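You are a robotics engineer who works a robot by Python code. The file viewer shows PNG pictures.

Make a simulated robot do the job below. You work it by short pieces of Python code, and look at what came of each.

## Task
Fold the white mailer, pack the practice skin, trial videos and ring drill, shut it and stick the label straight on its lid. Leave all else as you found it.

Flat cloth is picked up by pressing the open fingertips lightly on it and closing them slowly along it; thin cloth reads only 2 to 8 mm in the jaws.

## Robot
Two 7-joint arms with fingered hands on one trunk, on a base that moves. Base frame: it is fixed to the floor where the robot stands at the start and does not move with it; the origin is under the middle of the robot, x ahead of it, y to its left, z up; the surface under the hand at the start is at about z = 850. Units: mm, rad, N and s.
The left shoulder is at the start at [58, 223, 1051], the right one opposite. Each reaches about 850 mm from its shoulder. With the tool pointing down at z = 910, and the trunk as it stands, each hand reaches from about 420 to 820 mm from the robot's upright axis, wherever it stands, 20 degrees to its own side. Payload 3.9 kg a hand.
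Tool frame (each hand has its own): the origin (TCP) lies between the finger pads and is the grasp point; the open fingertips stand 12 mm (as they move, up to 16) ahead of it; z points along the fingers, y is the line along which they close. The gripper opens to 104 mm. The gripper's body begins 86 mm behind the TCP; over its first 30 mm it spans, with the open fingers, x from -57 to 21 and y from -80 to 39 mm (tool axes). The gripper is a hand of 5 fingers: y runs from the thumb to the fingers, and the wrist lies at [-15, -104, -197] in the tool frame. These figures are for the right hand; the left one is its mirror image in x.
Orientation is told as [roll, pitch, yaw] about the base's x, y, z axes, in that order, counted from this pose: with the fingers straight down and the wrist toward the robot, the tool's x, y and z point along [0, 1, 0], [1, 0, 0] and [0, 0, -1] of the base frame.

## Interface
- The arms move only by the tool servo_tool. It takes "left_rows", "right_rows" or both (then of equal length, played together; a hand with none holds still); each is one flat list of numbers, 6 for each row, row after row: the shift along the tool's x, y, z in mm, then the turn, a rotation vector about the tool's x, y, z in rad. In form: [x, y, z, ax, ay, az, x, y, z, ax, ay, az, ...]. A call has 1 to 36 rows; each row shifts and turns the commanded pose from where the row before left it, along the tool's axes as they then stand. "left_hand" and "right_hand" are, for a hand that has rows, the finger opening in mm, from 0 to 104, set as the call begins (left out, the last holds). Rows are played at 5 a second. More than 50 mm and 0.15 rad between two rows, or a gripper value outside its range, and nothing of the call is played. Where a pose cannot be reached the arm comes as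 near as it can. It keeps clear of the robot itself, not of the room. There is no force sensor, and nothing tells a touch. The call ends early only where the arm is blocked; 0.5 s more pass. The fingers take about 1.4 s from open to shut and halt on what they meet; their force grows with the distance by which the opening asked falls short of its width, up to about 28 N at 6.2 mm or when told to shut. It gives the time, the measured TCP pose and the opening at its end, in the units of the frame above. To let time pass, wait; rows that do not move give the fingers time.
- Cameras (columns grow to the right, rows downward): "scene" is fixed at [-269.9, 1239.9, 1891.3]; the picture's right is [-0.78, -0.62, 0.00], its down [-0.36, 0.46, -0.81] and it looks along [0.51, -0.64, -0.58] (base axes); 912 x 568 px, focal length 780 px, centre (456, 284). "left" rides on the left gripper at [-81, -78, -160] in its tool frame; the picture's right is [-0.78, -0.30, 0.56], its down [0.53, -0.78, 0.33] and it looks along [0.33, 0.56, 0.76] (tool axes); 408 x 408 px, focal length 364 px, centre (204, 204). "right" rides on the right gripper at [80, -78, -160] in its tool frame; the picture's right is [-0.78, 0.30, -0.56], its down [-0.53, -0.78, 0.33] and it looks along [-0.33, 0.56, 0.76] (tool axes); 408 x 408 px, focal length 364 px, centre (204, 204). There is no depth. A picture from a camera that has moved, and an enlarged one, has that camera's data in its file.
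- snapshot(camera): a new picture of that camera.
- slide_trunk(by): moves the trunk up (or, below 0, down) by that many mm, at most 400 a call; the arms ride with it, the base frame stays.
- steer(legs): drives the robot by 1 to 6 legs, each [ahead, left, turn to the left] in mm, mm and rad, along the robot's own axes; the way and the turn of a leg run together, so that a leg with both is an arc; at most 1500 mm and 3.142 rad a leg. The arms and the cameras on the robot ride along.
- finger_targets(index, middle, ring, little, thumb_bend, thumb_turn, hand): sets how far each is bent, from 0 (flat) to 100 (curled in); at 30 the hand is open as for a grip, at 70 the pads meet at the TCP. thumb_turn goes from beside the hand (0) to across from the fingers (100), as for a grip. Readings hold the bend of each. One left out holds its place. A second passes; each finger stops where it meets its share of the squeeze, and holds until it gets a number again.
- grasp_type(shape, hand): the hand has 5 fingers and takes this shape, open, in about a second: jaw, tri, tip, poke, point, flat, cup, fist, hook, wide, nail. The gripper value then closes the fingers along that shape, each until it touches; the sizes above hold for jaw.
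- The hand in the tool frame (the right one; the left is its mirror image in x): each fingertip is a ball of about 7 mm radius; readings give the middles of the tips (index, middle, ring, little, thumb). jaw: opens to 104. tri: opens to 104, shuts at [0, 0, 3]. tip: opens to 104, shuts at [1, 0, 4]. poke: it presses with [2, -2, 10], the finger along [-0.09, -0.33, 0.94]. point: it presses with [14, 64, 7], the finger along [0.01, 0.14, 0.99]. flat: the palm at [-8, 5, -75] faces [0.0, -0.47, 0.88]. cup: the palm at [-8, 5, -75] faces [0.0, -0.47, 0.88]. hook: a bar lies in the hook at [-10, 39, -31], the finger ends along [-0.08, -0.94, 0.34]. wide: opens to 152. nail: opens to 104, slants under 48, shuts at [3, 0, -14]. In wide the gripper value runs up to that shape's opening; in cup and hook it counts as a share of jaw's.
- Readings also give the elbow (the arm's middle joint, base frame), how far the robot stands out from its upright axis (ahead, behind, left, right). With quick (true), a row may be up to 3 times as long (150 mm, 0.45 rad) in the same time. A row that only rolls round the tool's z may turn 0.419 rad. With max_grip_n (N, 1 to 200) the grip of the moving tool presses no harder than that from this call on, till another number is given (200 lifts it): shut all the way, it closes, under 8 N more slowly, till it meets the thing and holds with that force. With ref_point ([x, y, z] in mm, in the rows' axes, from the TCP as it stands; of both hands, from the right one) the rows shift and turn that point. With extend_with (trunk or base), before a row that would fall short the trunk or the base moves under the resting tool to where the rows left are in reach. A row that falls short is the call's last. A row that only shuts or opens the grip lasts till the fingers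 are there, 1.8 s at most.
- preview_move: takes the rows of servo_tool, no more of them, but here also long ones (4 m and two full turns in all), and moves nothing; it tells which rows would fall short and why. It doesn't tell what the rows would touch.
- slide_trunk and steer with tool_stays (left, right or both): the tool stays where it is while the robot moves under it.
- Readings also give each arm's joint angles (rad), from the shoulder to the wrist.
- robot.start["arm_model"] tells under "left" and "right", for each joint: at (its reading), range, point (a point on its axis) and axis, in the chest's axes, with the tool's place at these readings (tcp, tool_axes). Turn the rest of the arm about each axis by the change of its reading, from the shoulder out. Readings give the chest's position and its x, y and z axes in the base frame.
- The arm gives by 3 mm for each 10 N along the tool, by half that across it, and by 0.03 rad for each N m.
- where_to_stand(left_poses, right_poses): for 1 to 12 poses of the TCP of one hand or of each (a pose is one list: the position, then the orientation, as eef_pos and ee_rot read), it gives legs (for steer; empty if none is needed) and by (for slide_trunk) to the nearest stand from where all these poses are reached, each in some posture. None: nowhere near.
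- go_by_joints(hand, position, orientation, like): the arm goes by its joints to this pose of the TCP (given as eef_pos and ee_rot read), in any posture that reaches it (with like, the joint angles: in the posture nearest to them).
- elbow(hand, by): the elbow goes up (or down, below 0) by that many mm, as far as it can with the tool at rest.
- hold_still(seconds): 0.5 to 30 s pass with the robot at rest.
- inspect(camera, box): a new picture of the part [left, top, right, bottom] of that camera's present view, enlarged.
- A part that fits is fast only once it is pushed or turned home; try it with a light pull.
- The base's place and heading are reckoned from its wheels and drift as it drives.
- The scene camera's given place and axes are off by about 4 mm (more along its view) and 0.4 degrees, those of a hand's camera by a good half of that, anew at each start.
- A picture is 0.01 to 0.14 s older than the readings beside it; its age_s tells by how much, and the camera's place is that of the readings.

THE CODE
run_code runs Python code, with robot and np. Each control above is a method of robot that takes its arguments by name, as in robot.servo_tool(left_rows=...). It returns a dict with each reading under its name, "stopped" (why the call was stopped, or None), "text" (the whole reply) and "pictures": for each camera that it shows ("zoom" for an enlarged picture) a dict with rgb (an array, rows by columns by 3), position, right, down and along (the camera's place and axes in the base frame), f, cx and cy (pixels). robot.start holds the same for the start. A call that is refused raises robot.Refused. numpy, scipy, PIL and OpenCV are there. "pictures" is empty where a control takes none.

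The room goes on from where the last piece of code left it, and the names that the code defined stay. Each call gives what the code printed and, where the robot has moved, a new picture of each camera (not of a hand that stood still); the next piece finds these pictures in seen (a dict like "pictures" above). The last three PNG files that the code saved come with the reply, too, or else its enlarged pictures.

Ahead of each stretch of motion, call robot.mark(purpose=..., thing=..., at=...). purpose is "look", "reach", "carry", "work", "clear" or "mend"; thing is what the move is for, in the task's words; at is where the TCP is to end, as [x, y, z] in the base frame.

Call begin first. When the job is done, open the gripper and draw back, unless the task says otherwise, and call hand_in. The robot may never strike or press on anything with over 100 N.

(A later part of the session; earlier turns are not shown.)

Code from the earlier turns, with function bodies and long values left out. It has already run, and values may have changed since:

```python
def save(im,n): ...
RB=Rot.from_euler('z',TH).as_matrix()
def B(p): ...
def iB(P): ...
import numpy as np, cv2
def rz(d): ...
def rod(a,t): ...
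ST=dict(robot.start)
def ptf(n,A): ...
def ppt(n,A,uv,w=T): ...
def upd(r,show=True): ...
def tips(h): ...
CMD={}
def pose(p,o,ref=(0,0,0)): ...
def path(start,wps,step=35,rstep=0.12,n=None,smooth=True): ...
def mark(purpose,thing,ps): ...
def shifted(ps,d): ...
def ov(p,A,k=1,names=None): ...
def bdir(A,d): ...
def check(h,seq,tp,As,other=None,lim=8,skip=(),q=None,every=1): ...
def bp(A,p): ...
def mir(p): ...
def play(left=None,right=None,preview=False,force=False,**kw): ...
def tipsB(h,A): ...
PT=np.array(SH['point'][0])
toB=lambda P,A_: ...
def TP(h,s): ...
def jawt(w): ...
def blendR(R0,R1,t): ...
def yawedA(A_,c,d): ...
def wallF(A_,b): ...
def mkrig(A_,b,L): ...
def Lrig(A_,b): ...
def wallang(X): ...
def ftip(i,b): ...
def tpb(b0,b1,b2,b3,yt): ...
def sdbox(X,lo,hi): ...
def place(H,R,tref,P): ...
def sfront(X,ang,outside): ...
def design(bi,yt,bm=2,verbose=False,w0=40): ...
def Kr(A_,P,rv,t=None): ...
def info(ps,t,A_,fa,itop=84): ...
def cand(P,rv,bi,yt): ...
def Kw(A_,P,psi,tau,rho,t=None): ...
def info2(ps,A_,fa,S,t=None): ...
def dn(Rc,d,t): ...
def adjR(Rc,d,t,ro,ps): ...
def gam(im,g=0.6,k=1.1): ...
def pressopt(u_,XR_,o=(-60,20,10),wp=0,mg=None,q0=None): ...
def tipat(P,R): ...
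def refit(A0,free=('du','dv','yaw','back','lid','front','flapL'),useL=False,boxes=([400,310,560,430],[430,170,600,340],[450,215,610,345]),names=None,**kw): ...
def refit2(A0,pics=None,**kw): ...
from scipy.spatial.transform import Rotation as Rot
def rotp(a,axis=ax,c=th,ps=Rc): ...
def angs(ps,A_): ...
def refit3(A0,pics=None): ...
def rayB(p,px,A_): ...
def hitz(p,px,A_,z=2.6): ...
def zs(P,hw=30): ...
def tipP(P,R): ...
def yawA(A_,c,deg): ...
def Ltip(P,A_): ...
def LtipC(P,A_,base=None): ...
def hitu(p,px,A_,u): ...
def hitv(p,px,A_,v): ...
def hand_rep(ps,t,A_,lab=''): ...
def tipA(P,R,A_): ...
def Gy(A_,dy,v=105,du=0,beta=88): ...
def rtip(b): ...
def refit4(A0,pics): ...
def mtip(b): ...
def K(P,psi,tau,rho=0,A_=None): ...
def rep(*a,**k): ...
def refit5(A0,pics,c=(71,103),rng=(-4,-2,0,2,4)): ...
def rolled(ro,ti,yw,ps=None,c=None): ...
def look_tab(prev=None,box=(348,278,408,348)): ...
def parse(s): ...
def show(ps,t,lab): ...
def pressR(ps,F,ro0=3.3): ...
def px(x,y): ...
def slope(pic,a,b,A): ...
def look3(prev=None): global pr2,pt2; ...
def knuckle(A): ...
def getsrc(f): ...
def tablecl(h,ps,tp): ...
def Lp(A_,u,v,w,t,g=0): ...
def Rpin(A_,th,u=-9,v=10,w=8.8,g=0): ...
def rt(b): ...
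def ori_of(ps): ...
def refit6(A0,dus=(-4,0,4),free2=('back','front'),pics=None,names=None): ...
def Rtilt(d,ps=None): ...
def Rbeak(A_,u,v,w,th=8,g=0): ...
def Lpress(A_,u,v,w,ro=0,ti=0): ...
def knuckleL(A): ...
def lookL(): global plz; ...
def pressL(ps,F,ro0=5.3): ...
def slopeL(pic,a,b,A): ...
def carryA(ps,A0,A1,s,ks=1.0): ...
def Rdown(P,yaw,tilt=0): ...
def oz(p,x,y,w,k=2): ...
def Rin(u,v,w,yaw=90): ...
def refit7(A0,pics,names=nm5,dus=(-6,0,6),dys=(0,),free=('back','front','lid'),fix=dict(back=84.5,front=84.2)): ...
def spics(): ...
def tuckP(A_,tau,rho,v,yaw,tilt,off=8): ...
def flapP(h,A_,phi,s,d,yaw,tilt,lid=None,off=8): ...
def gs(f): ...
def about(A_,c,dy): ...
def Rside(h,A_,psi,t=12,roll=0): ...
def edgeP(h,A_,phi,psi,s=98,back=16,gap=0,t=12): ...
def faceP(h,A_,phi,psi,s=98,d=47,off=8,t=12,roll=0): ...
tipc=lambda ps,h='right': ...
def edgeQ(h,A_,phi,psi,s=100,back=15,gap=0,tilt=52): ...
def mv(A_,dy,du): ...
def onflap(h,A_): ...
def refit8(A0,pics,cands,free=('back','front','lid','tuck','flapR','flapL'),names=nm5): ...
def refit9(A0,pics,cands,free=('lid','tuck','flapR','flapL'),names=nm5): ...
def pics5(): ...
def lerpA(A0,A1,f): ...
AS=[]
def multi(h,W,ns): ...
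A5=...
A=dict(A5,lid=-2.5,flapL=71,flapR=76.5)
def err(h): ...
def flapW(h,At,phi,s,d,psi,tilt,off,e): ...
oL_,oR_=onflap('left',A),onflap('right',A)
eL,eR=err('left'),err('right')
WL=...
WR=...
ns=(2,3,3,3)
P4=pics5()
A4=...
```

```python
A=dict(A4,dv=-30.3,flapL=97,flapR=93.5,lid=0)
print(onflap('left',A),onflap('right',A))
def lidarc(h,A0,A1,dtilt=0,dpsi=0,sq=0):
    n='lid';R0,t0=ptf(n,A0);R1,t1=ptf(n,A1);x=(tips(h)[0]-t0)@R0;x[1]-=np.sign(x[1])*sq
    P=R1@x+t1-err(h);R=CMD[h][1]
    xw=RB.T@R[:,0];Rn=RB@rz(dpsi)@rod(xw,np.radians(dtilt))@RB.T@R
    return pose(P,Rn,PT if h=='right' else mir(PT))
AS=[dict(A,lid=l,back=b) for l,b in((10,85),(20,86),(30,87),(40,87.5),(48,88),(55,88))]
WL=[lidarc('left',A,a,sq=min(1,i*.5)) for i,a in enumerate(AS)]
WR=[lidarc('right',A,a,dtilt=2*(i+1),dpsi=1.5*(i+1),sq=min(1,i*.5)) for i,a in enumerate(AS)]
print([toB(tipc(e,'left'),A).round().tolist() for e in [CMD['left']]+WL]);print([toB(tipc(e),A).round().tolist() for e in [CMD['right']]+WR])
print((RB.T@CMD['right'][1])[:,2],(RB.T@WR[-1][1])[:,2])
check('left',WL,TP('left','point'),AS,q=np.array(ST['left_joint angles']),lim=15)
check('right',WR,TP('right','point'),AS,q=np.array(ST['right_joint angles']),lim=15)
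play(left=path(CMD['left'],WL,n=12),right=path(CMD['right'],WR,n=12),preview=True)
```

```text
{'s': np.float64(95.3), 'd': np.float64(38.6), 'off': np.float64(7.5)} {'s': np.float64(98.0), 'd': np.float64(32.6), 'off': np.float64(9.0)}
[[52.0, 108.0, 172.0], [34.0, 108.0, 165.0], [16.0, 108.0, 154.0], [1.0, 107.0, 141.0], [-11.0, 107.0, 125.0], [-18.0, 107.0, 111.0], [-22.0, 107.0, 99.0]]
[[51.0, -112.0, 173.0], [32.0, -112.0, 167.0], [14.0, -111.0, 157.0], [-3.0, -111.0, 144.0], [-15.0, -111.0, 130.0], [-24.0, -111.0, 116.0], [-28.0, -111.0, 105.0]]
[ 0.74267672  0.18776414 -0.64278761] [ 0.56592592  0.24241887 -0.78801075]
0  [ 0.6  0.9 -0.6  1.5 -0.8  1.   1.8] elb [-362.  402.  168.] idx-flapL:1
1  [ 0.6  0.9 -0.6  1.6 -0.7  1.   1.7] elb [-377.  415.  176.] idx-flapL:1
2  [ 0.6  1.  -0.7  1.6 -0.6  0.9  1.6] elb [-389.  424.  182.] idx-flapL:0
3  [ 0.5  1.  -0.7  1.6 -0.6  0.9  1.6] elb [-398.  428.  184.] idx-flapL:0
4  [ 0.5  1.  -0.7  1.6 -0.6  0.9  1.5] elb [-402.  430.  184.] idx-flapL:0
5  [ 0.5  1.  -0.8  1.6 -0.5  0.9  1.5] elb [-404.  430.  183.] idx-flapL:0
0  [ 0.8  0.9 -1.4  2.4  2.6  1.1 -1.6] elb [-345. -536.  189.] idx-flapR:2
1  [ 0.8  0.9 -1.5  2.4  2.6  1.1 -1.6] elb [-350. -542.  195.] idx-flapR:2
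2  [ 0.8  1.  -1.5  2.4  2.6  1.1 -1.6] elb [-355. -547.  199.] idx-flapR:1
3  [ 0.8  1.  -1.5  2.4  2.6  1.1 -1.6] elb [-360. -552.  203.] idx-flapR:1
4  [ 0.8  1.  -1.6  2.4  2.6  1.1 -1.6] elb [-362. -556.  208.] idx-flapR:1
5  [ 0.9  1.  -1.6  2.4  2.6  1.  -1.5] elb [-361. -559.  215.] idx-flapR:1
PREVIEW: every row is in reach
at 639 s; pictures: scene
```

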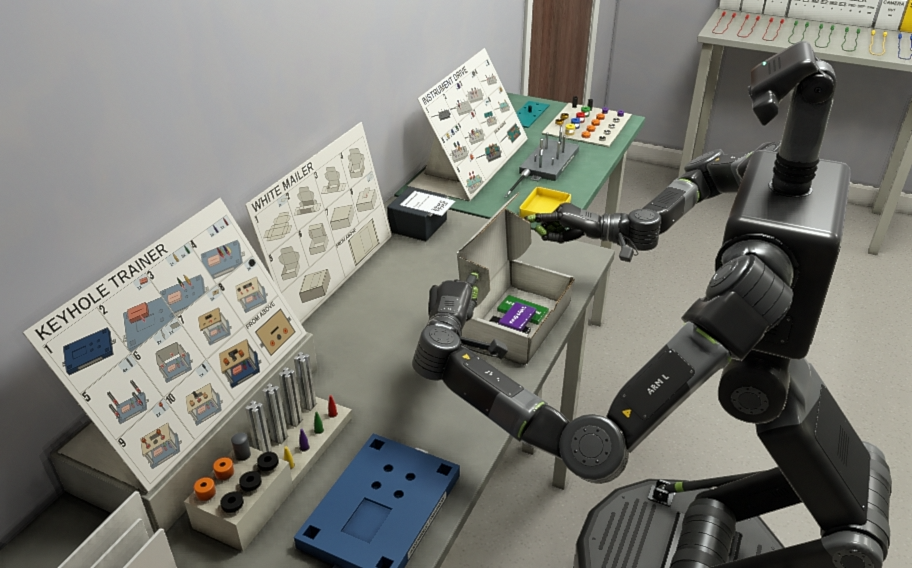

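```python
mark('work','lid of the mailer, flaps held in',WL[-1])
r=play(left=path(CMD['left'],WL[:3],n=7),right=path(CMD['right'],WR[:3],n=7))
P4=pics5()
A4=refit8(A,P4,[dict(A,tuck=44,lid=l,du=A['du']+du,back=b) for l,du,b in((30,0,86),(25,-8,86),(20,-16,85),(15,-25,85),(27,0,86))],free=('back','lid','flapR','flapL'))
print(tipsB('right',A4),tipsB('left',A4),onflap('left',A4),onflap('right',A4))
save(ov(P4[0],A4),'a.png');save(ov(P4[3],A4),'b.png');save(ov(P4[4],A4),'c.png')
```

```text
NOTE ["left joints allow a turn about the tool's z of: [5.236, -0.698]", "right joints allow a turn about the tool's z of: [1.745, -1.571]"]
t 640.4
left [-58.8 123.1  96.1] point 0.2  err [-2.3  0.9 -0.4] [ 0.2  0.1 -0.1] q [ 0.44  0.88 -0.43  1.61 -0.86  1.01  1.77] elb [-397.  405.  148.]
right [-107.7 -168.3   99.3] point 95.6  err [ 1.8 -0.6 -1.7] [0.2 0.3 0.4] q [ 0.73  0.98 -1.4   2.42  2.58  1.08 -1.62] elb [-367. -547.  189.]
{'du': -66.0, 'dv': -29.7, 'yaw': -2.6, 'back': 90.2, 'lid': 21.8, 'flapR': 79.8, 'flapL': 97.9} n 341 inl 236 med 0.51
[[1, -111, 142], [-73, -166, 136], [-74, -182, 138], [-72, -195, 141], [-39, -122, 140]] [[2, 106, 141], [-5, 199, 132], [8, 209, 133], [18, 216, 137], [-15, 145, 137]] {'s': np.float64(89.5), 'd': np.float64(38.0), 'off': np.float64(7.1)} {'s': np.float64(90.8), 'd': np.float64(39.9), 'off': np.float64(-0.4)}
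at 640 s; pictures: scene, right, left, a.png, b.png, c.png
```

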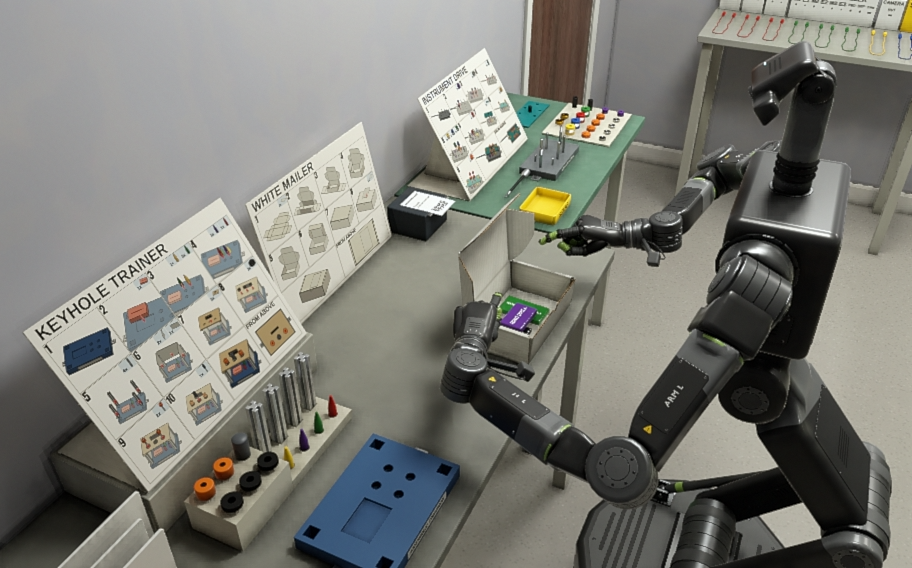

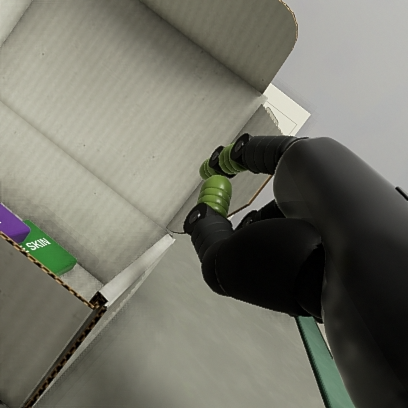

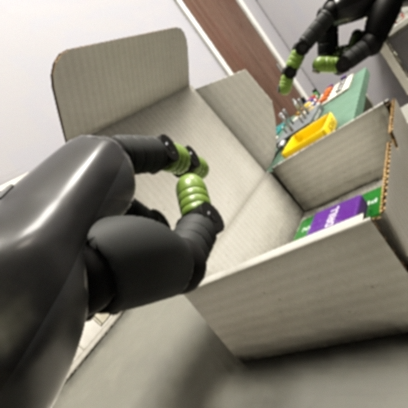

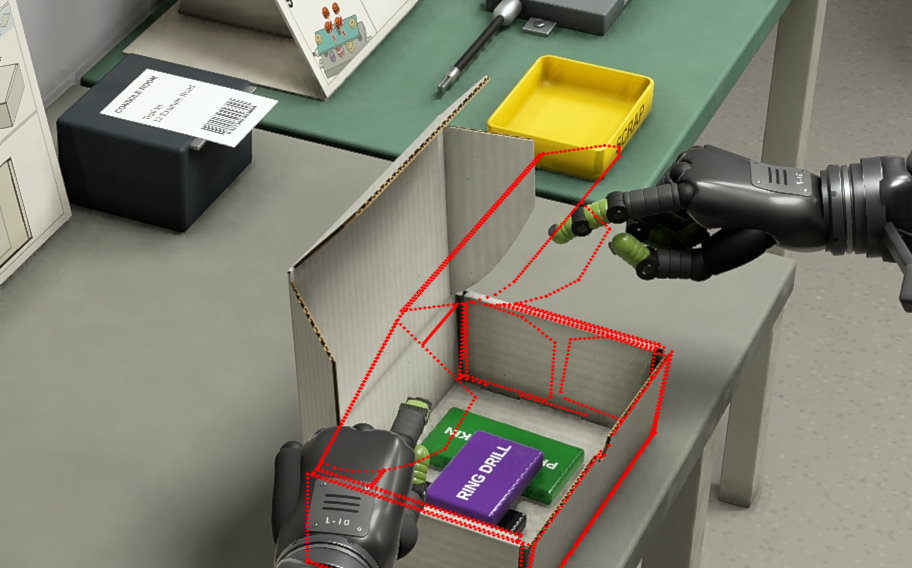

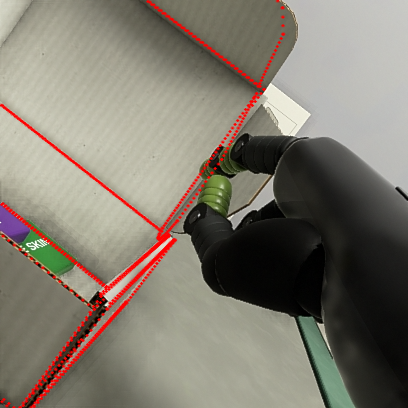

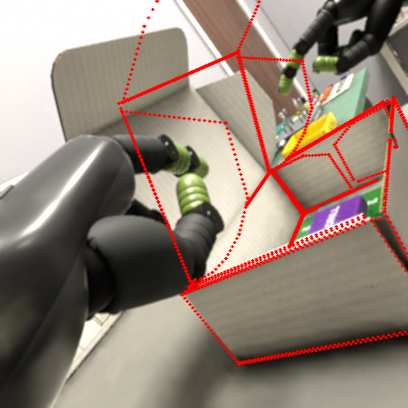

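```python
A4=refit9(A,P4,[dict(A,tuck=44,lid=l,du=A['du']+du,flapL=f,flapR=f) for l,du,f in((2,0,60),(2,-3,66),(0,-3,56),(4,0,62))],free=('lid','tuck','flapR','flapL'))
print(tipsB('right',A4),tipsB('left',A4))
save(ov(P4[0],A4),'a.png');save(ov(P4[3],A4),'b.png');save(ov(P4[4],A4),'c.png')
```

```text
{'du': -66.1, 'dv': -29.8, 'yaw': -2.6, 'lid': 0.5, 'tuck': 44.2, 'flapR': 50.7, 'flapL': 48.1} n 464 inl 369 med 0.27
[[1, -111, 142], [-72, -166, 136], [-74, -182, 138], [-71, -195, 141], [-39, -122, 140]] [[2, 106, 141], [-5, 200, 132], [8, 209, 133], [18, 216, 137], [-16, 145, 137]]
at 640 s; pictures: a.png, b.png, c.png
```

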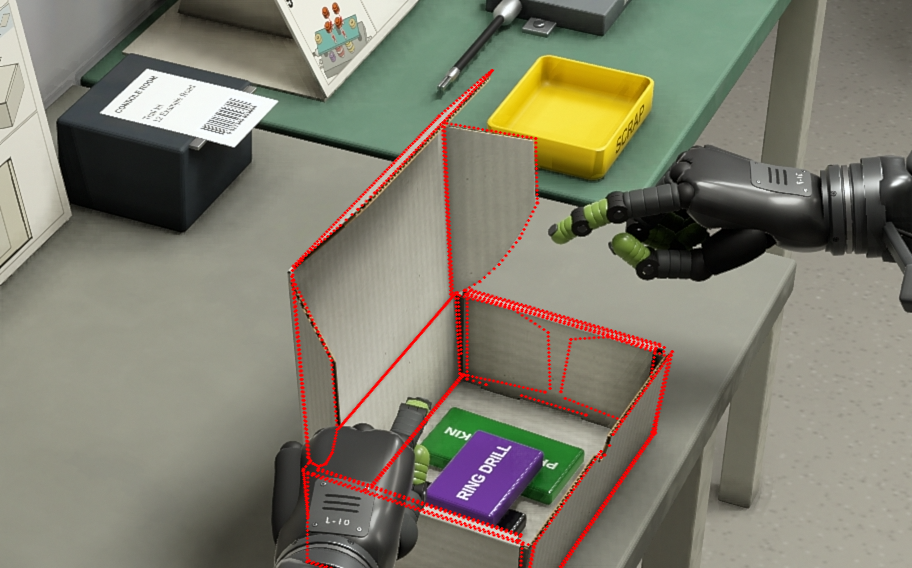

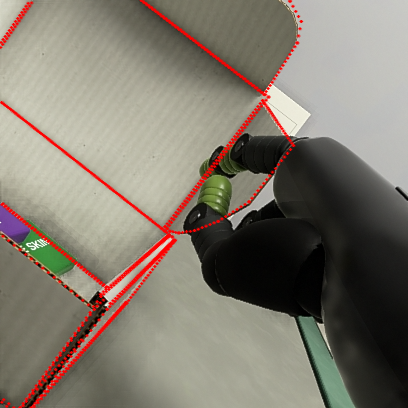

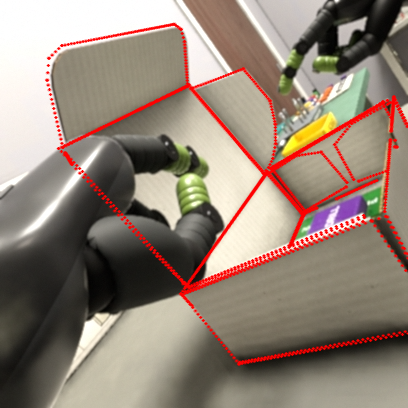

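```python
A=dict(A4)
def frame2(a,b):
    a=a/np.linalg.norm(a);b=b-a*(a@b);b/=np.linalg.norm(b);return np.c_[a,b,np.cross(a,b)]
def cornerP(At,w,sT=98,dT=38,rho=11,vI=86,z0=(-0.2,-0.91,-0.36),offT=8,offI=7.5):
    tp=TP('left',jawt(w));Pt=ppt('flapL',At,(142+sT,103.5+dT),-offT);Pi=ppt('tuck',At,(282+rho,vI),-offI)
    Rl=ptf('lid',At)[0]@ptf('lid',dict(At,lid=0.5,back=84.5))[0].T
    z=Rl@rz(At['yaw'])@np.array(z0)
    R=frame2(Pi-Pt,z)@frame2(tp[0]-tp[4],np.array([0,0,1.])).T
    return pose(Pt,RB@R,tp[4]),np.linalg.norm(Pi-Pt)-np.linalg.norm(tp[0]-tp[4])
A90=dict(A,flapL=93,flapR=93)
for w in (52,56,60): print(w,cornerP(A90,w)[1])
WJ=58
C0,_=cornerP(A90,WJ);print(np.round(RB.T@C0[1],2),np.degrees(Rot.from_matrix(CMD['left'][1].T@C0[1]).magnitude()))
tpJ=TP('left',jawt(WJ))
def tipsP(ps,tp): return iB(ps[0]+tp@ps[1].T)
print(toB(tipsP(C0,tpJ),A).round() if True else '')
AS=[dict(A90,lid=l,back=b) for l,b in((0.5,84.5),(10,85),(20,86),(30,87),(40,87.5),(48,88),(57,88))]
CL=[cornerP(a,WJ)[0] for a in AS]
q=check('left',CL,tpJ,AS,q=np.array(ST['left_joint angles']),lim=12)
Cpre=shifted(C0,bdir(A,(20,36,0)))
check('left',path(Cpre,[C0],n=4),tpJ,[dict(A,flapL=f) for f in (48,60,77,93)],q=np.array(ST['left_joint angles']),lim=12)
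```

```text
52 3.7230793567351412
56 -0.18763519402038753
60 -4.099937869794061
[[ 0.75  0.63 -0.19]
 [ 0.06 -0.35 -0.93]
 [-0.66  0.69 -0.3 ]] 45.81515600025593
[[ 91.  85. 227.]
 [104.  87. 216.]
 [118.  92. 206.]
 [131. 109. 201.]
 [ 49. 110. 173.]]
0  [ 0.9  0.7 -0.9  1.2 -0.3  1.   2.2] elb [-298.  368.  188.] idx-lid:7 mid-lid:6 idx-tuck:2 mid-tuck:6 thumb-flapL:-0
1  [ 0.9  0.8 -1.   1.3 -0.2  1.   1.9] elb [-310.  384.  196.] idx-lid:7 mid-lid:6 idx-tuck:2 mid-tuck:6 thumb-flapL:-0
2  [ 0.8  0.8 -1.   1.4 -0.1  1.1  1.7] elb [-326.  394.  192.] idx-lid:7 mid-lid:6 idx-tuck:2 mid-tuck:6 thumb-flapL:-0
3  [ 0.8  0.9 -0.9  1.4 -0.1  1.1  1.5] elb [-340.  399.  184.] idx-lid:7 mid-lid:6 idx-tuck:2 mid-tuck:6 thumb-flapL:-0
4  [ 0.7  0.9 -0.9  1.5 -0.1  1.2  1.3] elb [-351.  400.  176.] idx-lid:7 mid-lid:6 idx-tuck:2 mid-tuck:6 thumb-flapL:-0
5  [ 0.7  0.9 -0.9  1.5 -0.1  1.2  1.1] elb [-357.  400.  170.] idx-lid:7 mid-lid:6 idx-tuck:2 mid-tuck:6 thumb-flapL:-0
6  [ 0.6  0.9 -0.9  1.4 -0.1  1.3  0.9] elb [-360.  398.  164.] idx-lid:7 mid-lid:6 idx-tuck:2 mid-tuck:6 thumb-flapL:-0
0  [ 0.9  0.7 -0.9  1.1 -0.3  1.1  2.2] elb [-288.  361.  193.] thumb-flapL:0
1  [ 1.   0.8 -1.1  1.1 -0.1  1.1  2.1] elb [-287.  375.  216.] idx-lid:11 idx-tuck:10 thumb-flapL:-2
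2  [ 1.1  0.8 -1.2  1.2  0.   1.   2. ] elb [-286.  382.  231.] idx-lid:8 mid-lid:11 idx-tuck:6 mid-tuck:11 thumb-flapL:-1
3  [ 1.1  0.8 -1.3  1.2  0.1  1.   2. ] elb [-286.  385.  239.] idx-lid:7 mid-lid:6 idx-tuck:2 mid-tuck:6 thumb-flapL:-0
at 640 s; pictures: none, as the robot has not moved
```

```python
WJ=56;tpJ=TP('left',jawt(WJ))
C0,_=cornerP(A90,WJ,rho=13,dT=37)
Cpre=shifted(C0,bdir(A,(22,40,0)))
Cw=shifted(C0,bdir(A,(8,80,-3)))
print(toB(tipsP(Cw,TP('left','point')),A).round(),toB(tipsP(Cw,TP('left','jaw')),A).round())
l1=pose(bp(A,(8,158,158)),blendR(CMD['left'][1],C0[1],0.3),mir(PT))
l2=pose(bp(A,(55,180,195)),blendR(CMD['left'][1],C0[1],0.7),mir(PT))
sL=path(CMD['left'],[l1,l2,Cw])
check('left',sL,TP('left','point'),A,q=np.array(ST['left_joint angles']),lim=12)
check('left',[Cw],TP('left','jaw'),A,q=np.array(ST['left_joint angles']),lim=20)
E0=shifted(edgeQ('right',A,50.7,16,gap=6,back=22,tilt=50,s=102)[0],(-2,0,1.5))
r1=pose(bp(A,(8,-150,155)),blendR(CMD['right'][1],E0[1],0.4),PT)
r2=pose(bp(A,(36,-166,165)),blendR(CMD['right'][1],E0[1],0.8),PT)
sR=path(CMD['right'],[r1,r2,E0],n=len(sL))
print(toB(tipc(E0),A))
check('right',sR,TP('right','point'),A,q=np.array(ST['right_joint angles']),lim=12)
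play(left=sL,right=sR,preview=True)
```

```text
[[109. 162. 249.]
 [ 91. 240. 201.]
 [102. 245. 193.]
 [114. 251. 186.]
 [ 90. 197. 238.]] [[111. 160. 241.]
 [124. 160. 230.]
 [139. 165. 222.]
 [152. 185. 216.]
 [ 43. 200. 153.]]
0  [ 0.5  0.9 -0.5  1.5 -0.7  1.1  1.7] elb [-394.  415.  165.] 
1  [ 0.6  1.  -0.6  1.4 -0.5  1.1  1.7] elb [-387.  422.  180.] 
2  [ 0.7  1.  -0.7  1.3 -0.4  1.2  1.8] elb [-372.  422.  192.] 
3  [ 0.8  0.9 -0.9  1.2 -0.3  1.3  1.8] elb [-350.  416.  203.] 
4  [ 0.9  0.9 -1.   1.1 -0.2  1.3  1.9] elb [-329.  408.  213.] 
5  [ 1.   0.9 -1.1  1.  -0.1  1.3  1.9] elb [-308.  398.  225.] 
6  [ 1.1  0.8 -1.3  1.   0.   1.3  2. ] elb [-286.  384.  237.] 
0  [ 0.9  0.7 -0.8  1.  -0.3  1.3  2.2] elb [-292.  368.  196.] 
[  59.19395615 -151.89815803  167.6111587 ]
0  [ 0.8  1.  -1.5  2.4  2.5  1.1 -1.6] elb [-370. -559.  206.] 
1  [ 0.8  1.1 -1.5  2.4  2.5  1.1 -1.5] elb [-376. -567.  217.] 
2  [ 0.8  1.1 -1.5  2.4  2.5  1.1 -1.5] elb [-379. -570.  222.] 
3  [ 0.8  1.1 -1.5  2.4  2.5  1.1 -1.5] elb [-379. -572.  227.] 
4  [ 0.9  1.1 -1.5  2.4  2.5  1.  -1.4] elb [-376. -571.  228.] 
5  [ 0.9  1.1 -1.5  2.3  2.5  1.  -1.4] elb [-368. -566.  224.] 
6  [ 0.9  1.  -1.4  2.3  2.5  1.1 -1.5] elb [-355. -555.  213.] idx-flapR:7
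PREVIEW: every row is in reach
at 640 s; pictures: scene
```

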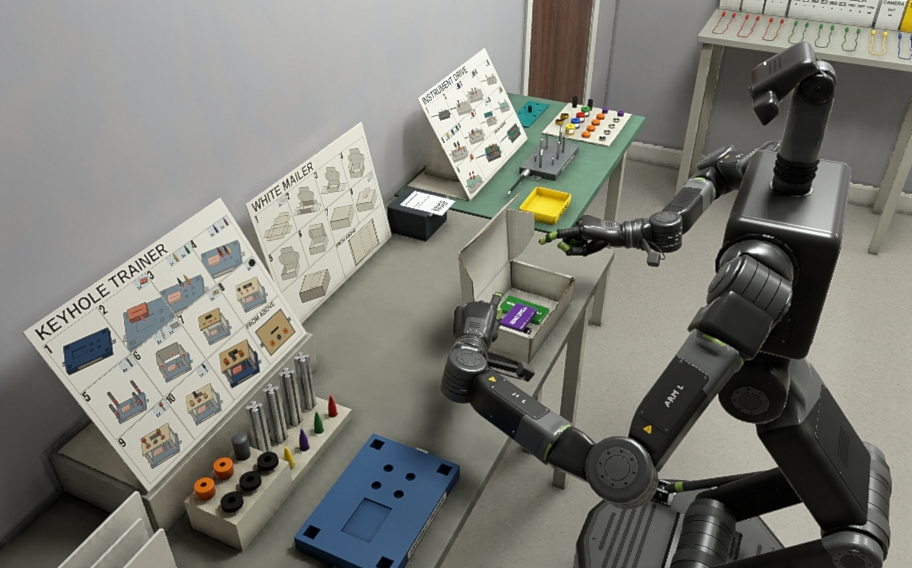

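```python
Cw=shifted(C0,bdir(A,(16,64,0)))
l2=pose(bp(A,(58,172,198)),blendR(CMD['left'][1],C0[1],0.7),mir(PT))
sL=path(CMD['left'],[l1,l2,Cw]);sR=path(CMD['right'],[r1,r2,E0],n=len(sL))
mark('mend','lid and flaps of the mailer: new hold after the fingers slid off',Cw)
r=play(left=sL,right=sR)
r=robot.grasp_type(shape='jaw',hand='left');upd(r,False)
r=play(left=path(CMD['left'],[Cpre],n=5),left_hand=WJ,max_grip_n=200)
P4=pics5()
A4=refit9(A,P4,[A],free=('lid','tuck','flapR','flapL'))
print(tipsB('right',A4),tipsB('left',A4),toB(tipsP(CMD['left'],tpJ),A4).round().tolist(),onflap('right',A4))
save(ov(P4[0],A4),'a.png');save(ov(P4[4],A4),'c.png')
```

```text
NOTE ["left joints allow a turn about the tool's z of: [0.524, -0.698]", "right joints allow a turn about the tool's z of: [1.92, -1.745]"]
t 642.8
left [ 29.1 132.4 197.6] point 0.2  err [-0.8  0.2 -2.1] [ 0.1 -0.3 -0. ] q [ 0.86  0.63 -0.53  0.98 -0.59  1.34  2.28] elb [-290.  347.  172.]
right [ -45.8 -206.   120.8] point 95.6  err [3.2 0.5 0.9] [0.5 0.2 0.5] q [ 0.77  1.01 -1.32  2.29  2.53  1.   -1.51] elb [-366. -555.  204.]
NOTE ["left joints allow a turn about the tool's z of: [0.524, -0.698]"]
t 646.3
left [ 33.7 108.8 198. ] jaw 56.1  err [-1.   0.9 -1.7] [ 0.1 -0.3  0.1] q [ 0.86  0.6  -0.55  1.01 -0.6   1.28  2.29] elb [-286.  337.  166.]
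right [ -46.  -206.1  120.8] point 95.6  err [3.1 0.4 0.9] [0.4 0.3 0.4] q [ 0.77  1.01 -1.32  2.29  2.53  1.   -1.51] elb [-366. -555.  204.]
{'du': -65.6, 'dv': -26.8, 'yaw': -2.9, 'lid': 1.1, 'tuck': 43.1, 'flapR': 46.7, 'flapL': 49.7} n 491 inl 449 med 0.38
[[63, -154, 168], [-14, -201, 152], [-17, -218, 154], [-16, -230, 156], [23, -161, 162]] [[109, 125, 226], [122, 126, 215], [135, 129, 206], [149, 143, 202], [70, 149, 171]] [[110.0, 123.0, 227.0], [123.0, 125.0, 216.0], [137.0, 129.0, 207.0], [151.0, 146.0, 202.0], [70.0, 148.0, 173.0]] {'s': np.float64(94.4), 'd': np.float64(50.8), 'off': np.float64(20.0)}
at 646 s; pictures: scene, right, left, a.png, c.png
```

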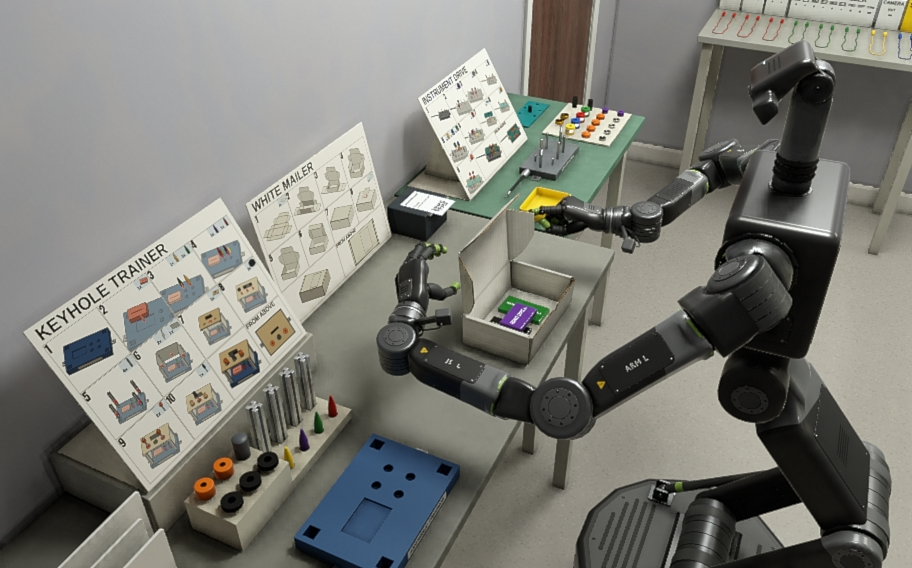

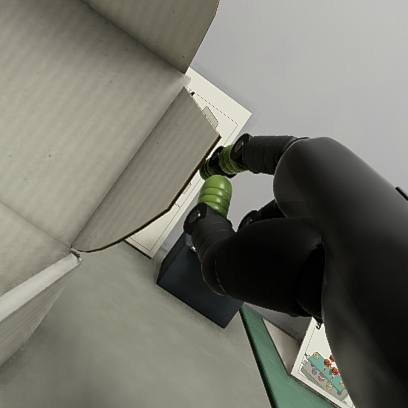

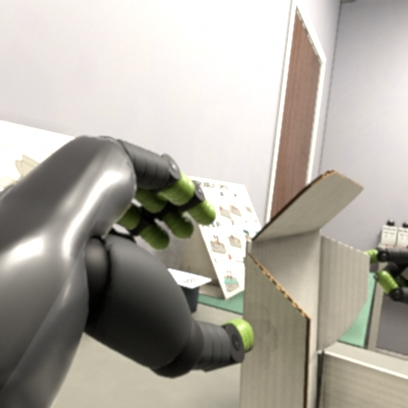

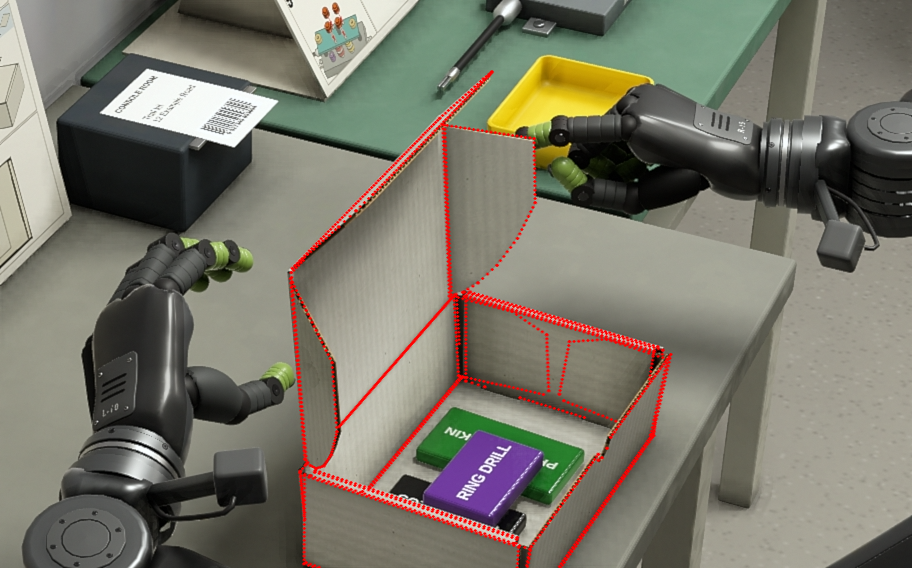

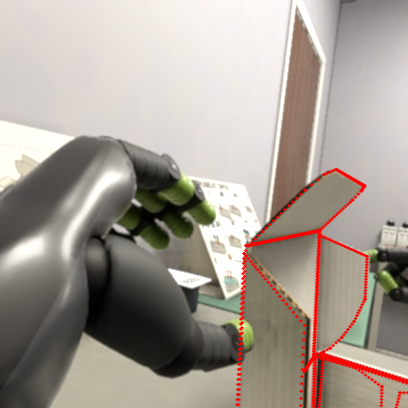

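```python
A=dict(A4,dv=-29.3,flapR=50,flapL=48.5,lid=1.0,tuck=44)
A90=dict(A,flapL=93,flapR=93)
C0,_=cornerP(A90,WJ,rho=13,dT=37,offI=8.5)
eL=tips('left')[4]-tipsP(CMD['left'],tpJ)[4];eR=err('right');print(eL,eR)
C0s=shifted(C0,-eL)
WL=[shifted(C0s,bdir(A,d)) for d in((15,27,0),(9,20,0),(5,13,0),(2,6,0),(0,0,0))]
WR=[shifted(edgeQ('right',A,f,16,gap=g,back=22,tilt=50,s=102)[0],-eR) for f,g in((50,-1),(61,-2),(72,-2))]
At=dict(A,flapR=72);R_,t_=ptf('flapR',At);x=(tipc(WR[-1])+eR-t_)@R_;print(x)
WR+=[flapW('right',A,f,x[0]-142,-x[1]-103.5-dd,17,50,7.5,eR) for f,dd in((83,1.5),(93,3))]
print([toB(tipc(e)+eR,A).round().tolist() for e in [CMD['right']]+WR])
ns=(2,1,1,1,2)
mark('work','both lid flaps of the mailer',WL[-1])
r=play(left=multi('left',WL,ns),right=multi('right',WR,ns))
P4=pics5()
A4=refit9(A,P4,[dict(A,lid=l,dv=A['dv']+dv,flapL=fl,flapR=fr) for l,dv,fl,fr in((1,0,93,93),(3,5,99,86),(3,-5,86,99),(6,0,93,93))],free=('lid','tuck','flapR','flapL'))
def onpan(h,i,n,A_):
    R,t=ptf(n,A_);x=(tips(h)[i]-t)@R;return x.round(1).tolist()
print(tipsB('right',A4),tipsB('left',A4),onflap('right',A4),'thumb',onpan('left',4,'flapL',A4),'idx',onpan('left',0,'tuck',A4),'mid',onpan('left',1,'lid',A4))
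save(ov(P4[0],A4),'a.png');save(ov(P4[3],A4),'b.png');save(ov(P4[4],A4),'c.png')
```

```text
[-0.70612004  1.59040691 -1.73351877] [3.37125933 0.95609629 0.25164983]
[ 233.92803764 -146.73752311   -6.69146907]
[[63.0, -151.0, 168.0], [59.0, -146.0, 166.0], [52.0, -135.0, 166.0], [47.0, -124.0, 167.0], [45.0, -117.0, 167.0], [45.0, -110.0, 167.0]]
NOTE ["left joints allow a turn about the tool's z of: [0.873, -0.524]", "right joints allow a turn about the tool's z of: [1.92, -1.745]"]
t 648.0
left [ 10.3  70.3 201.5] jaw 56.7  err [-1.3  2.5  0.2] [0.5 0.1 0.1] q [ 0.78  0.62 -0.56  1.23 -0.61  1.13  2.33] elb [-301.  342.  151.]
right [ -61.7 -165.5  120.6] point 95.6  err [ 2.8 -0.8  1.7] [0.2 0.1 0.1] q [ 0.76  0.88 -1.35  2.31  2.52  1.12 -1.61] elb [-346. -526.  175.]
{'du': -67.3, 'dv': -24.3, 'yaw': -1.6, 'lid': 1.0, 'tuck': 45.0, 'flapR': 86.6, 'flapL': 93.7} n 408 inl 366 med 0.3
[[44, -118, 168], [-33, -163, 152], [-37, -180, 154], [-36, -193, 156], [4, -124, 161]] [[91, 81, 229], [104, 82, 219], [118, 84, 209], [131, 98, 206], [52, 106, 175]] {'s': np.float64(92.6), 'd': np.float64(42.5), 'off': np.float64(10.9)} thumb [242.4, 137.1, -4.0] idx [294.3, 80.6, -12.4] mid [290.2, 81.6, -13.2]
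at 648 s; pictures: scene, right, left, a.png, b.png, c.png
```

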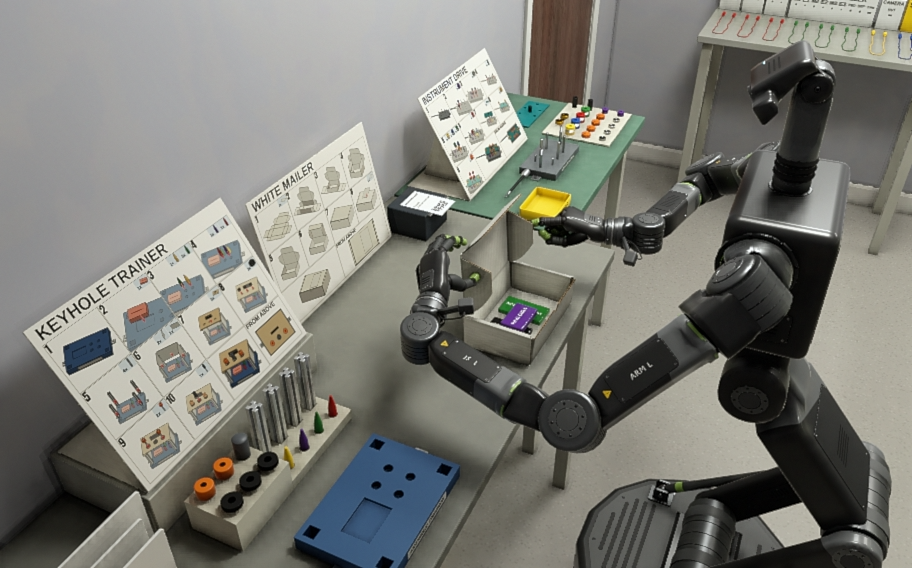

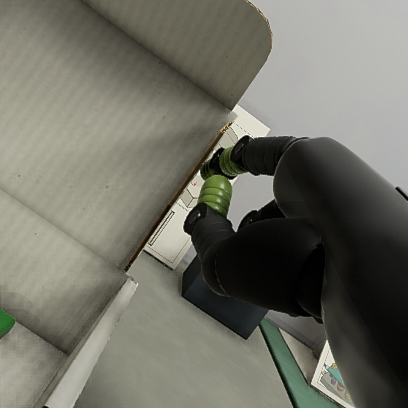

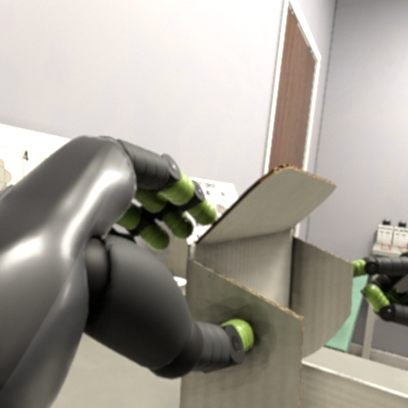

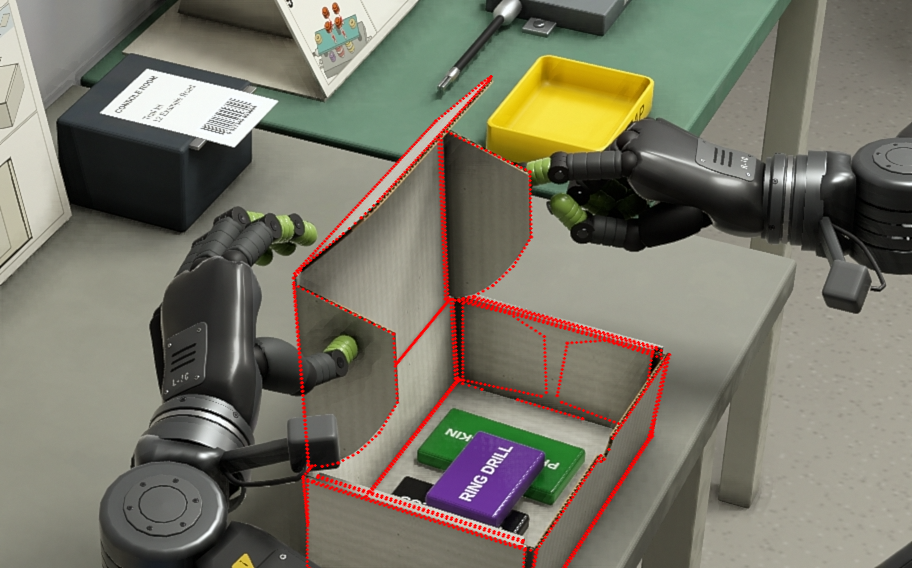

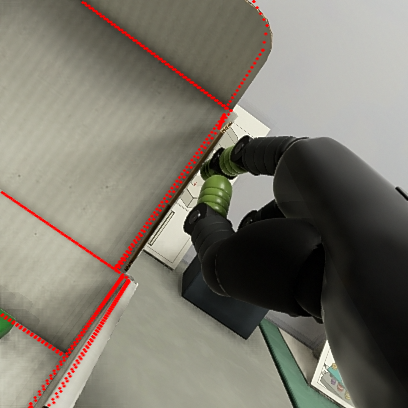

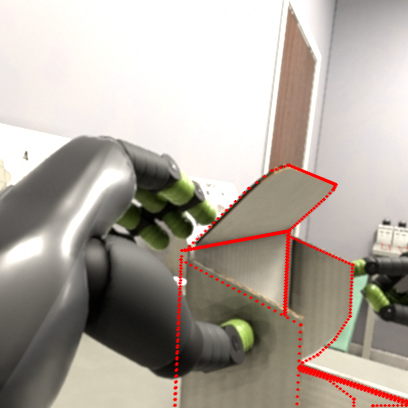

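```python
A=dict(A4,dv=-27.8,flapR=88.5)
def withlid(ps,A0,A1):
    R0,t0=ptf('lid',A0);R1,t1=ptf('lid',A1);Q=R1@R0.T
    return (B(Q@(iB(ps[0])-t0)+t1),RB@Q@RB.T@ps[1])
nT=ptf('tuck',A)[0][:,2];print(nT)
Lb=shifted(CMD['left'],nT*4.5)
AS=[dict(A,lid=l,back=b) for l,b in((3,84.6),(10,85),(20,86))]
WL=[withlid(Lb,A,a) for a in AS]
WR=[lidarc('right',A,a,dtilt=dt,dpsi=dp,sq=2.5) for a,dt,dp in zip(AS,(0.5,2,4),(0.5,2,4))]
print([toB(tipc(e),A).round().tolist() for e in [CMD['right']]+WR])
mark('work','lid of the mailer, flaps held in',WL[-1])
ns=(2,2,3)
r=play(left=multi('left',WL,ns),right=multi('right',WR,ns))
P4=pics5()
A4=refit8(A,P4,[dict(A,lid=l,du=A['du']+du,back=b) for l,du,b in((20,0,86),(16,-8,86),(10,-16,85),(5,-25,85),(20,3,85))],free=('back','lid','tuck','flapR','flapL'))
print(tipsB('right',A4),tipsB('left',A4),onflap('right',A4),'thumb',onpan('left',4,'flapL',A4),'idx',onpan('left',0,'tuck',A4),'mid',onpan('left',1,'lid',A4))
save(ov(P4[0],A4),'a.png');save(ov(P4[3],A4),'b.png');save(ov(P4[4],A4),'c.png')
```

```text
[-0.75962185  0.02182808 -0.64999859]
[[41.0, -113.0, 167.0], [37.0, -111.0, 165.0], [25.0, -111.0, 160.0], [8.0, -111.0, 149.0]]
NOTE ["left joints allow a turn about the tool's z of: [5.236, -0.873]", "right joints allow a turn about the tool's z of: [1.745, -1.745]"]
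t 650.1
left [-41.8  70.2 189.5] jaw 58.6  err [-4.3  1.   0.9] [ 0.2 -0.  -0.1] q [ 0.6   0.62 -0.41  1.4  -0.61  1.19  2.  ] elb [-339.  343.  118.]
right [ -97.3 -166.1  103.3] point 0.0  err [ 1.6 -1.4 -0.5] [0.4 0.1 0.3] q [ 0.72  0.95 -1.39  2.39  2.54  1.08 -1.62] elb [-365. -544.  180.]
{'du': -73.8, 'dv': -26.1, 'yaw': 0.0, 'back': 84.9, 'lid': 17.4, 'tuck': 42.4, 'flapR': 92.5, 'flapL': 97.1} n 390 inl 339 med 0.3
[[13, -113, 149], [-63, -164, 138], [-66, -180, 140], [-64, -193, 142], [-28, -122, 144]] [[38, 80, 222], [53, 81, 216], [68, 84, 210], [83, 96, 213], [20, 104, 156]] {'s': np.float64(88.9), 'd': np.float64(46.8), 'off': np.float64(11.2)} thumb [236.9, 142.0, -5.0] idx [298.4, 79.6, -4.3] mid [287.8, 80.6, -5.2]
at 650 s; pictures: scene, right, left, a.png, b.png, c.png
```

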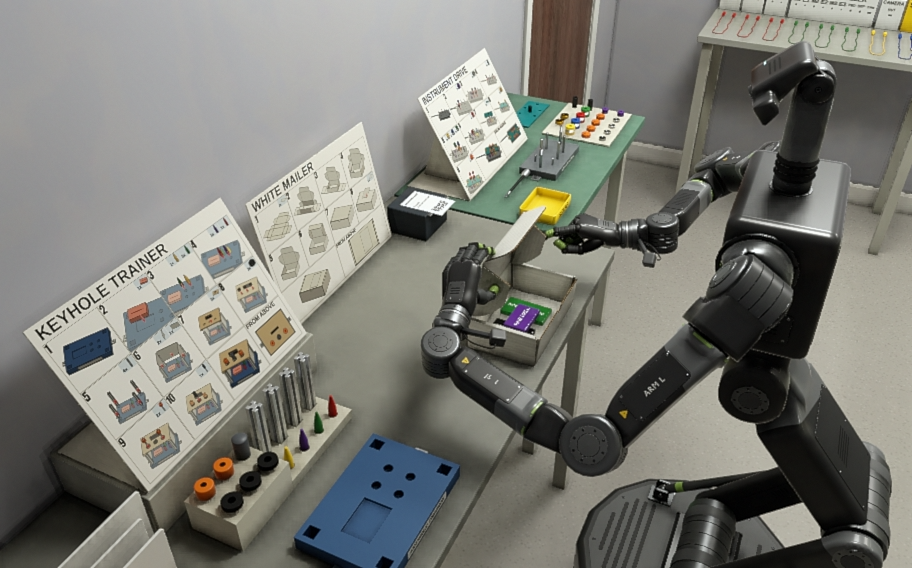

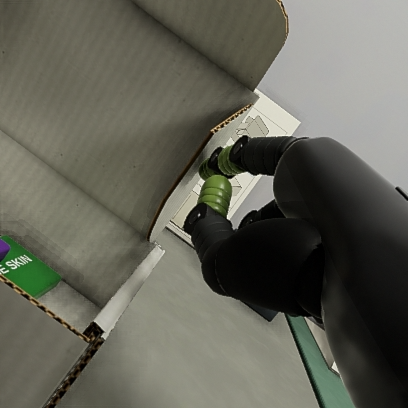

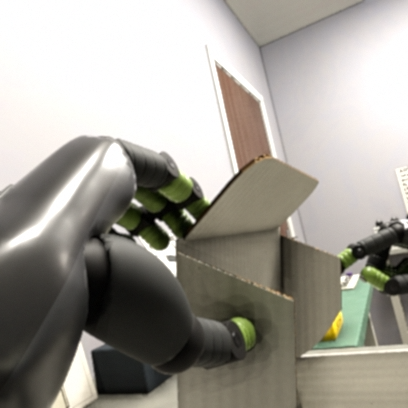

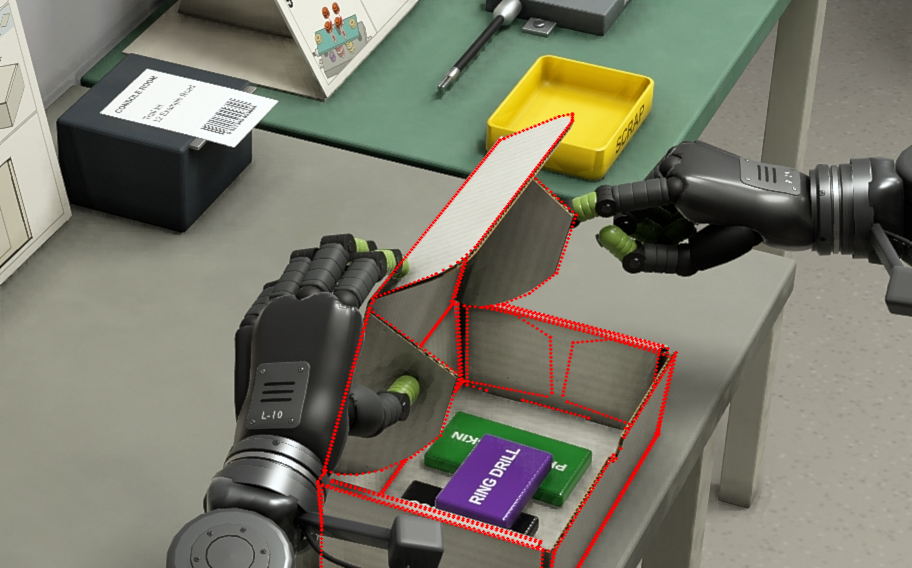

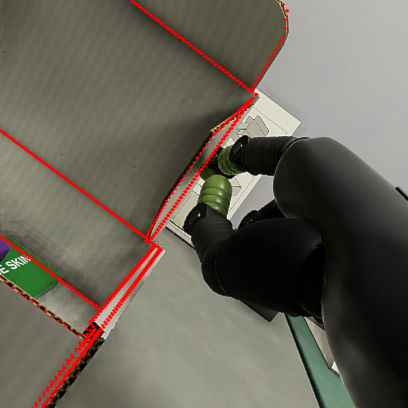

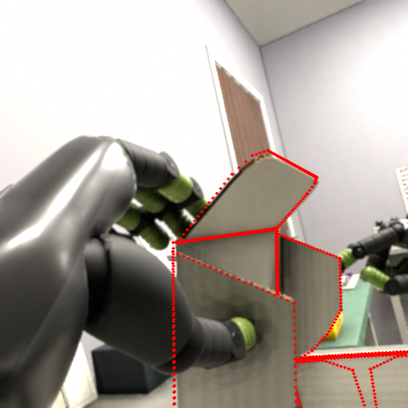

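```python
A=dict(A4,dv=-28.5)
def rflap(At,s,d,v,dt,dp):
    R0,t0=ptf('lid',At);P=R0@np.array([142+s,v,d])+t0-err('right');R=CMD['right'][1]
    xw=RB.T@R[:,0];return pose(P,RB@rz(dp)@rod(xw,np.radians(dt))@RB.T@R,PT)
R0,t0=ptf('lid',A);xr=(tips('right')[0]-t0)@R0;print(xr)
AS=[dict(A,lid=l,back=b) for l,b in((25,85.2),(33,85.5),(41,86))]
WL=[withlid(CMD['left'],A,a) for a in AS]
WR=[rflap(a,xr[0]-142+ds,xr[2]-dd,xr[1],dt,dp) for a,ds,dd,dt,dp in zip(AS,(2.5,5,7),(2.5,5,7),(1.5,3,5),(1.5,3,4))]
print([toB(tipc(e),A).round().tolist() for e in [CMD['right']]+WR])
check('right',WR,TP('right','point'),AS,q=np.array(ST['right_joint angles']),lim=12)
ns=(2,2,2)
r=play(left=multi('left',WL,ns),right=multi('right',WR,ns))
P4=pics5()
A4=refit8(A,P4,[dict(A,lid=l,du=A['du']+du,back=b) for l,du,b in((41,0,86),(38,-4,86),(35,-10,85),(40,3,85))],free=('back','lid','tuck','flapR','flapL'))
print(tipsB('right',A4),tipsB('left',A4),onflap('right',A4),'thumb',onpan('left',4,'flapL',A4),'idx',onpan('left',0,'tuck',A4),'mid',onpan('left',1,'lid',A4))
save(ov(P4[0],A4),'a.png');save(ov(P4[3],A4),'b.png');save(ov(P4[4],A4),'c.png')
```

```text
[ 230.93395222 -111.10295633   48.03679554]
[[11.0, -110.0, 149.0], [2.0, -110.0, 142.0], [-6.0, -110.0, 134.0], [-15.0, -110.0, 124.0]]
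0  [ 0.8  1.  -1.5  2.4  2.6  1.1 -1.6] elb [-359. -548.  196.] idx-flapR:1
1  [ 0.8  1.  -1.6  2.4  2.6  1.1 -1.6] elb [-359. -553.  206.] idx-flapR:0
2  [ 0.9  1.  -1.6  2.4  2.6  1.1 -1.6] elb [-359. -557.  212.] idx-flapR:0
NOTE ["left joints allow a turn about the tool's z of: [4.887, -1.396]", "right joints allow a turn about the tool's z of: [1.92, -5.411]"]
t 651.8
left [-86.6  69.8 161.7] jaw 47.9  err [-2.8  0.6  1. ] [ 0.2 -0.3 -0. ] q [ 0.44  0.6  -0.3   1.49 -0.63  1.33  1.57] elb [-374.  339.  102.]
right [-125.1 -169.5   84.5] point 0.0  err [ 1.5 -0.9  1.1] [0.4 0.2 0.1] q [ 0.71  1.02 -1.42  2.44  2.59  1.01 -1.62] elb [-380. -554.  196.]
{'du': -73.8, 'dv': -27.5, 'yaw': -0.1, 'back': 82.6, 'lid': 44.3, 'tuck': 49.3, 'flapR': 93.9, 'flapL': 108.4} n 425 inl 397 med 0.29
[[-13, -113, 125], [-86, -167, 123], [-87, -184, 126], [-85, -196, 128], [-53, -123, 125]] [[-22, 82, 191], [-5, 83, 191], [11, 88, 188], [26, 99, 197], [-10, 105, 133]] {'s': np.float64(98.8), 'd': np.float64(42.4), 'off': np.float64(11.2)} thumb [245.3, 137.0, -11.8] idx [300.6, 82.0, -5.4] mid [288.7, 83.3, -2.2]
at 652 s; pictures: scene, right, left, a.png, b.png, c.png
```

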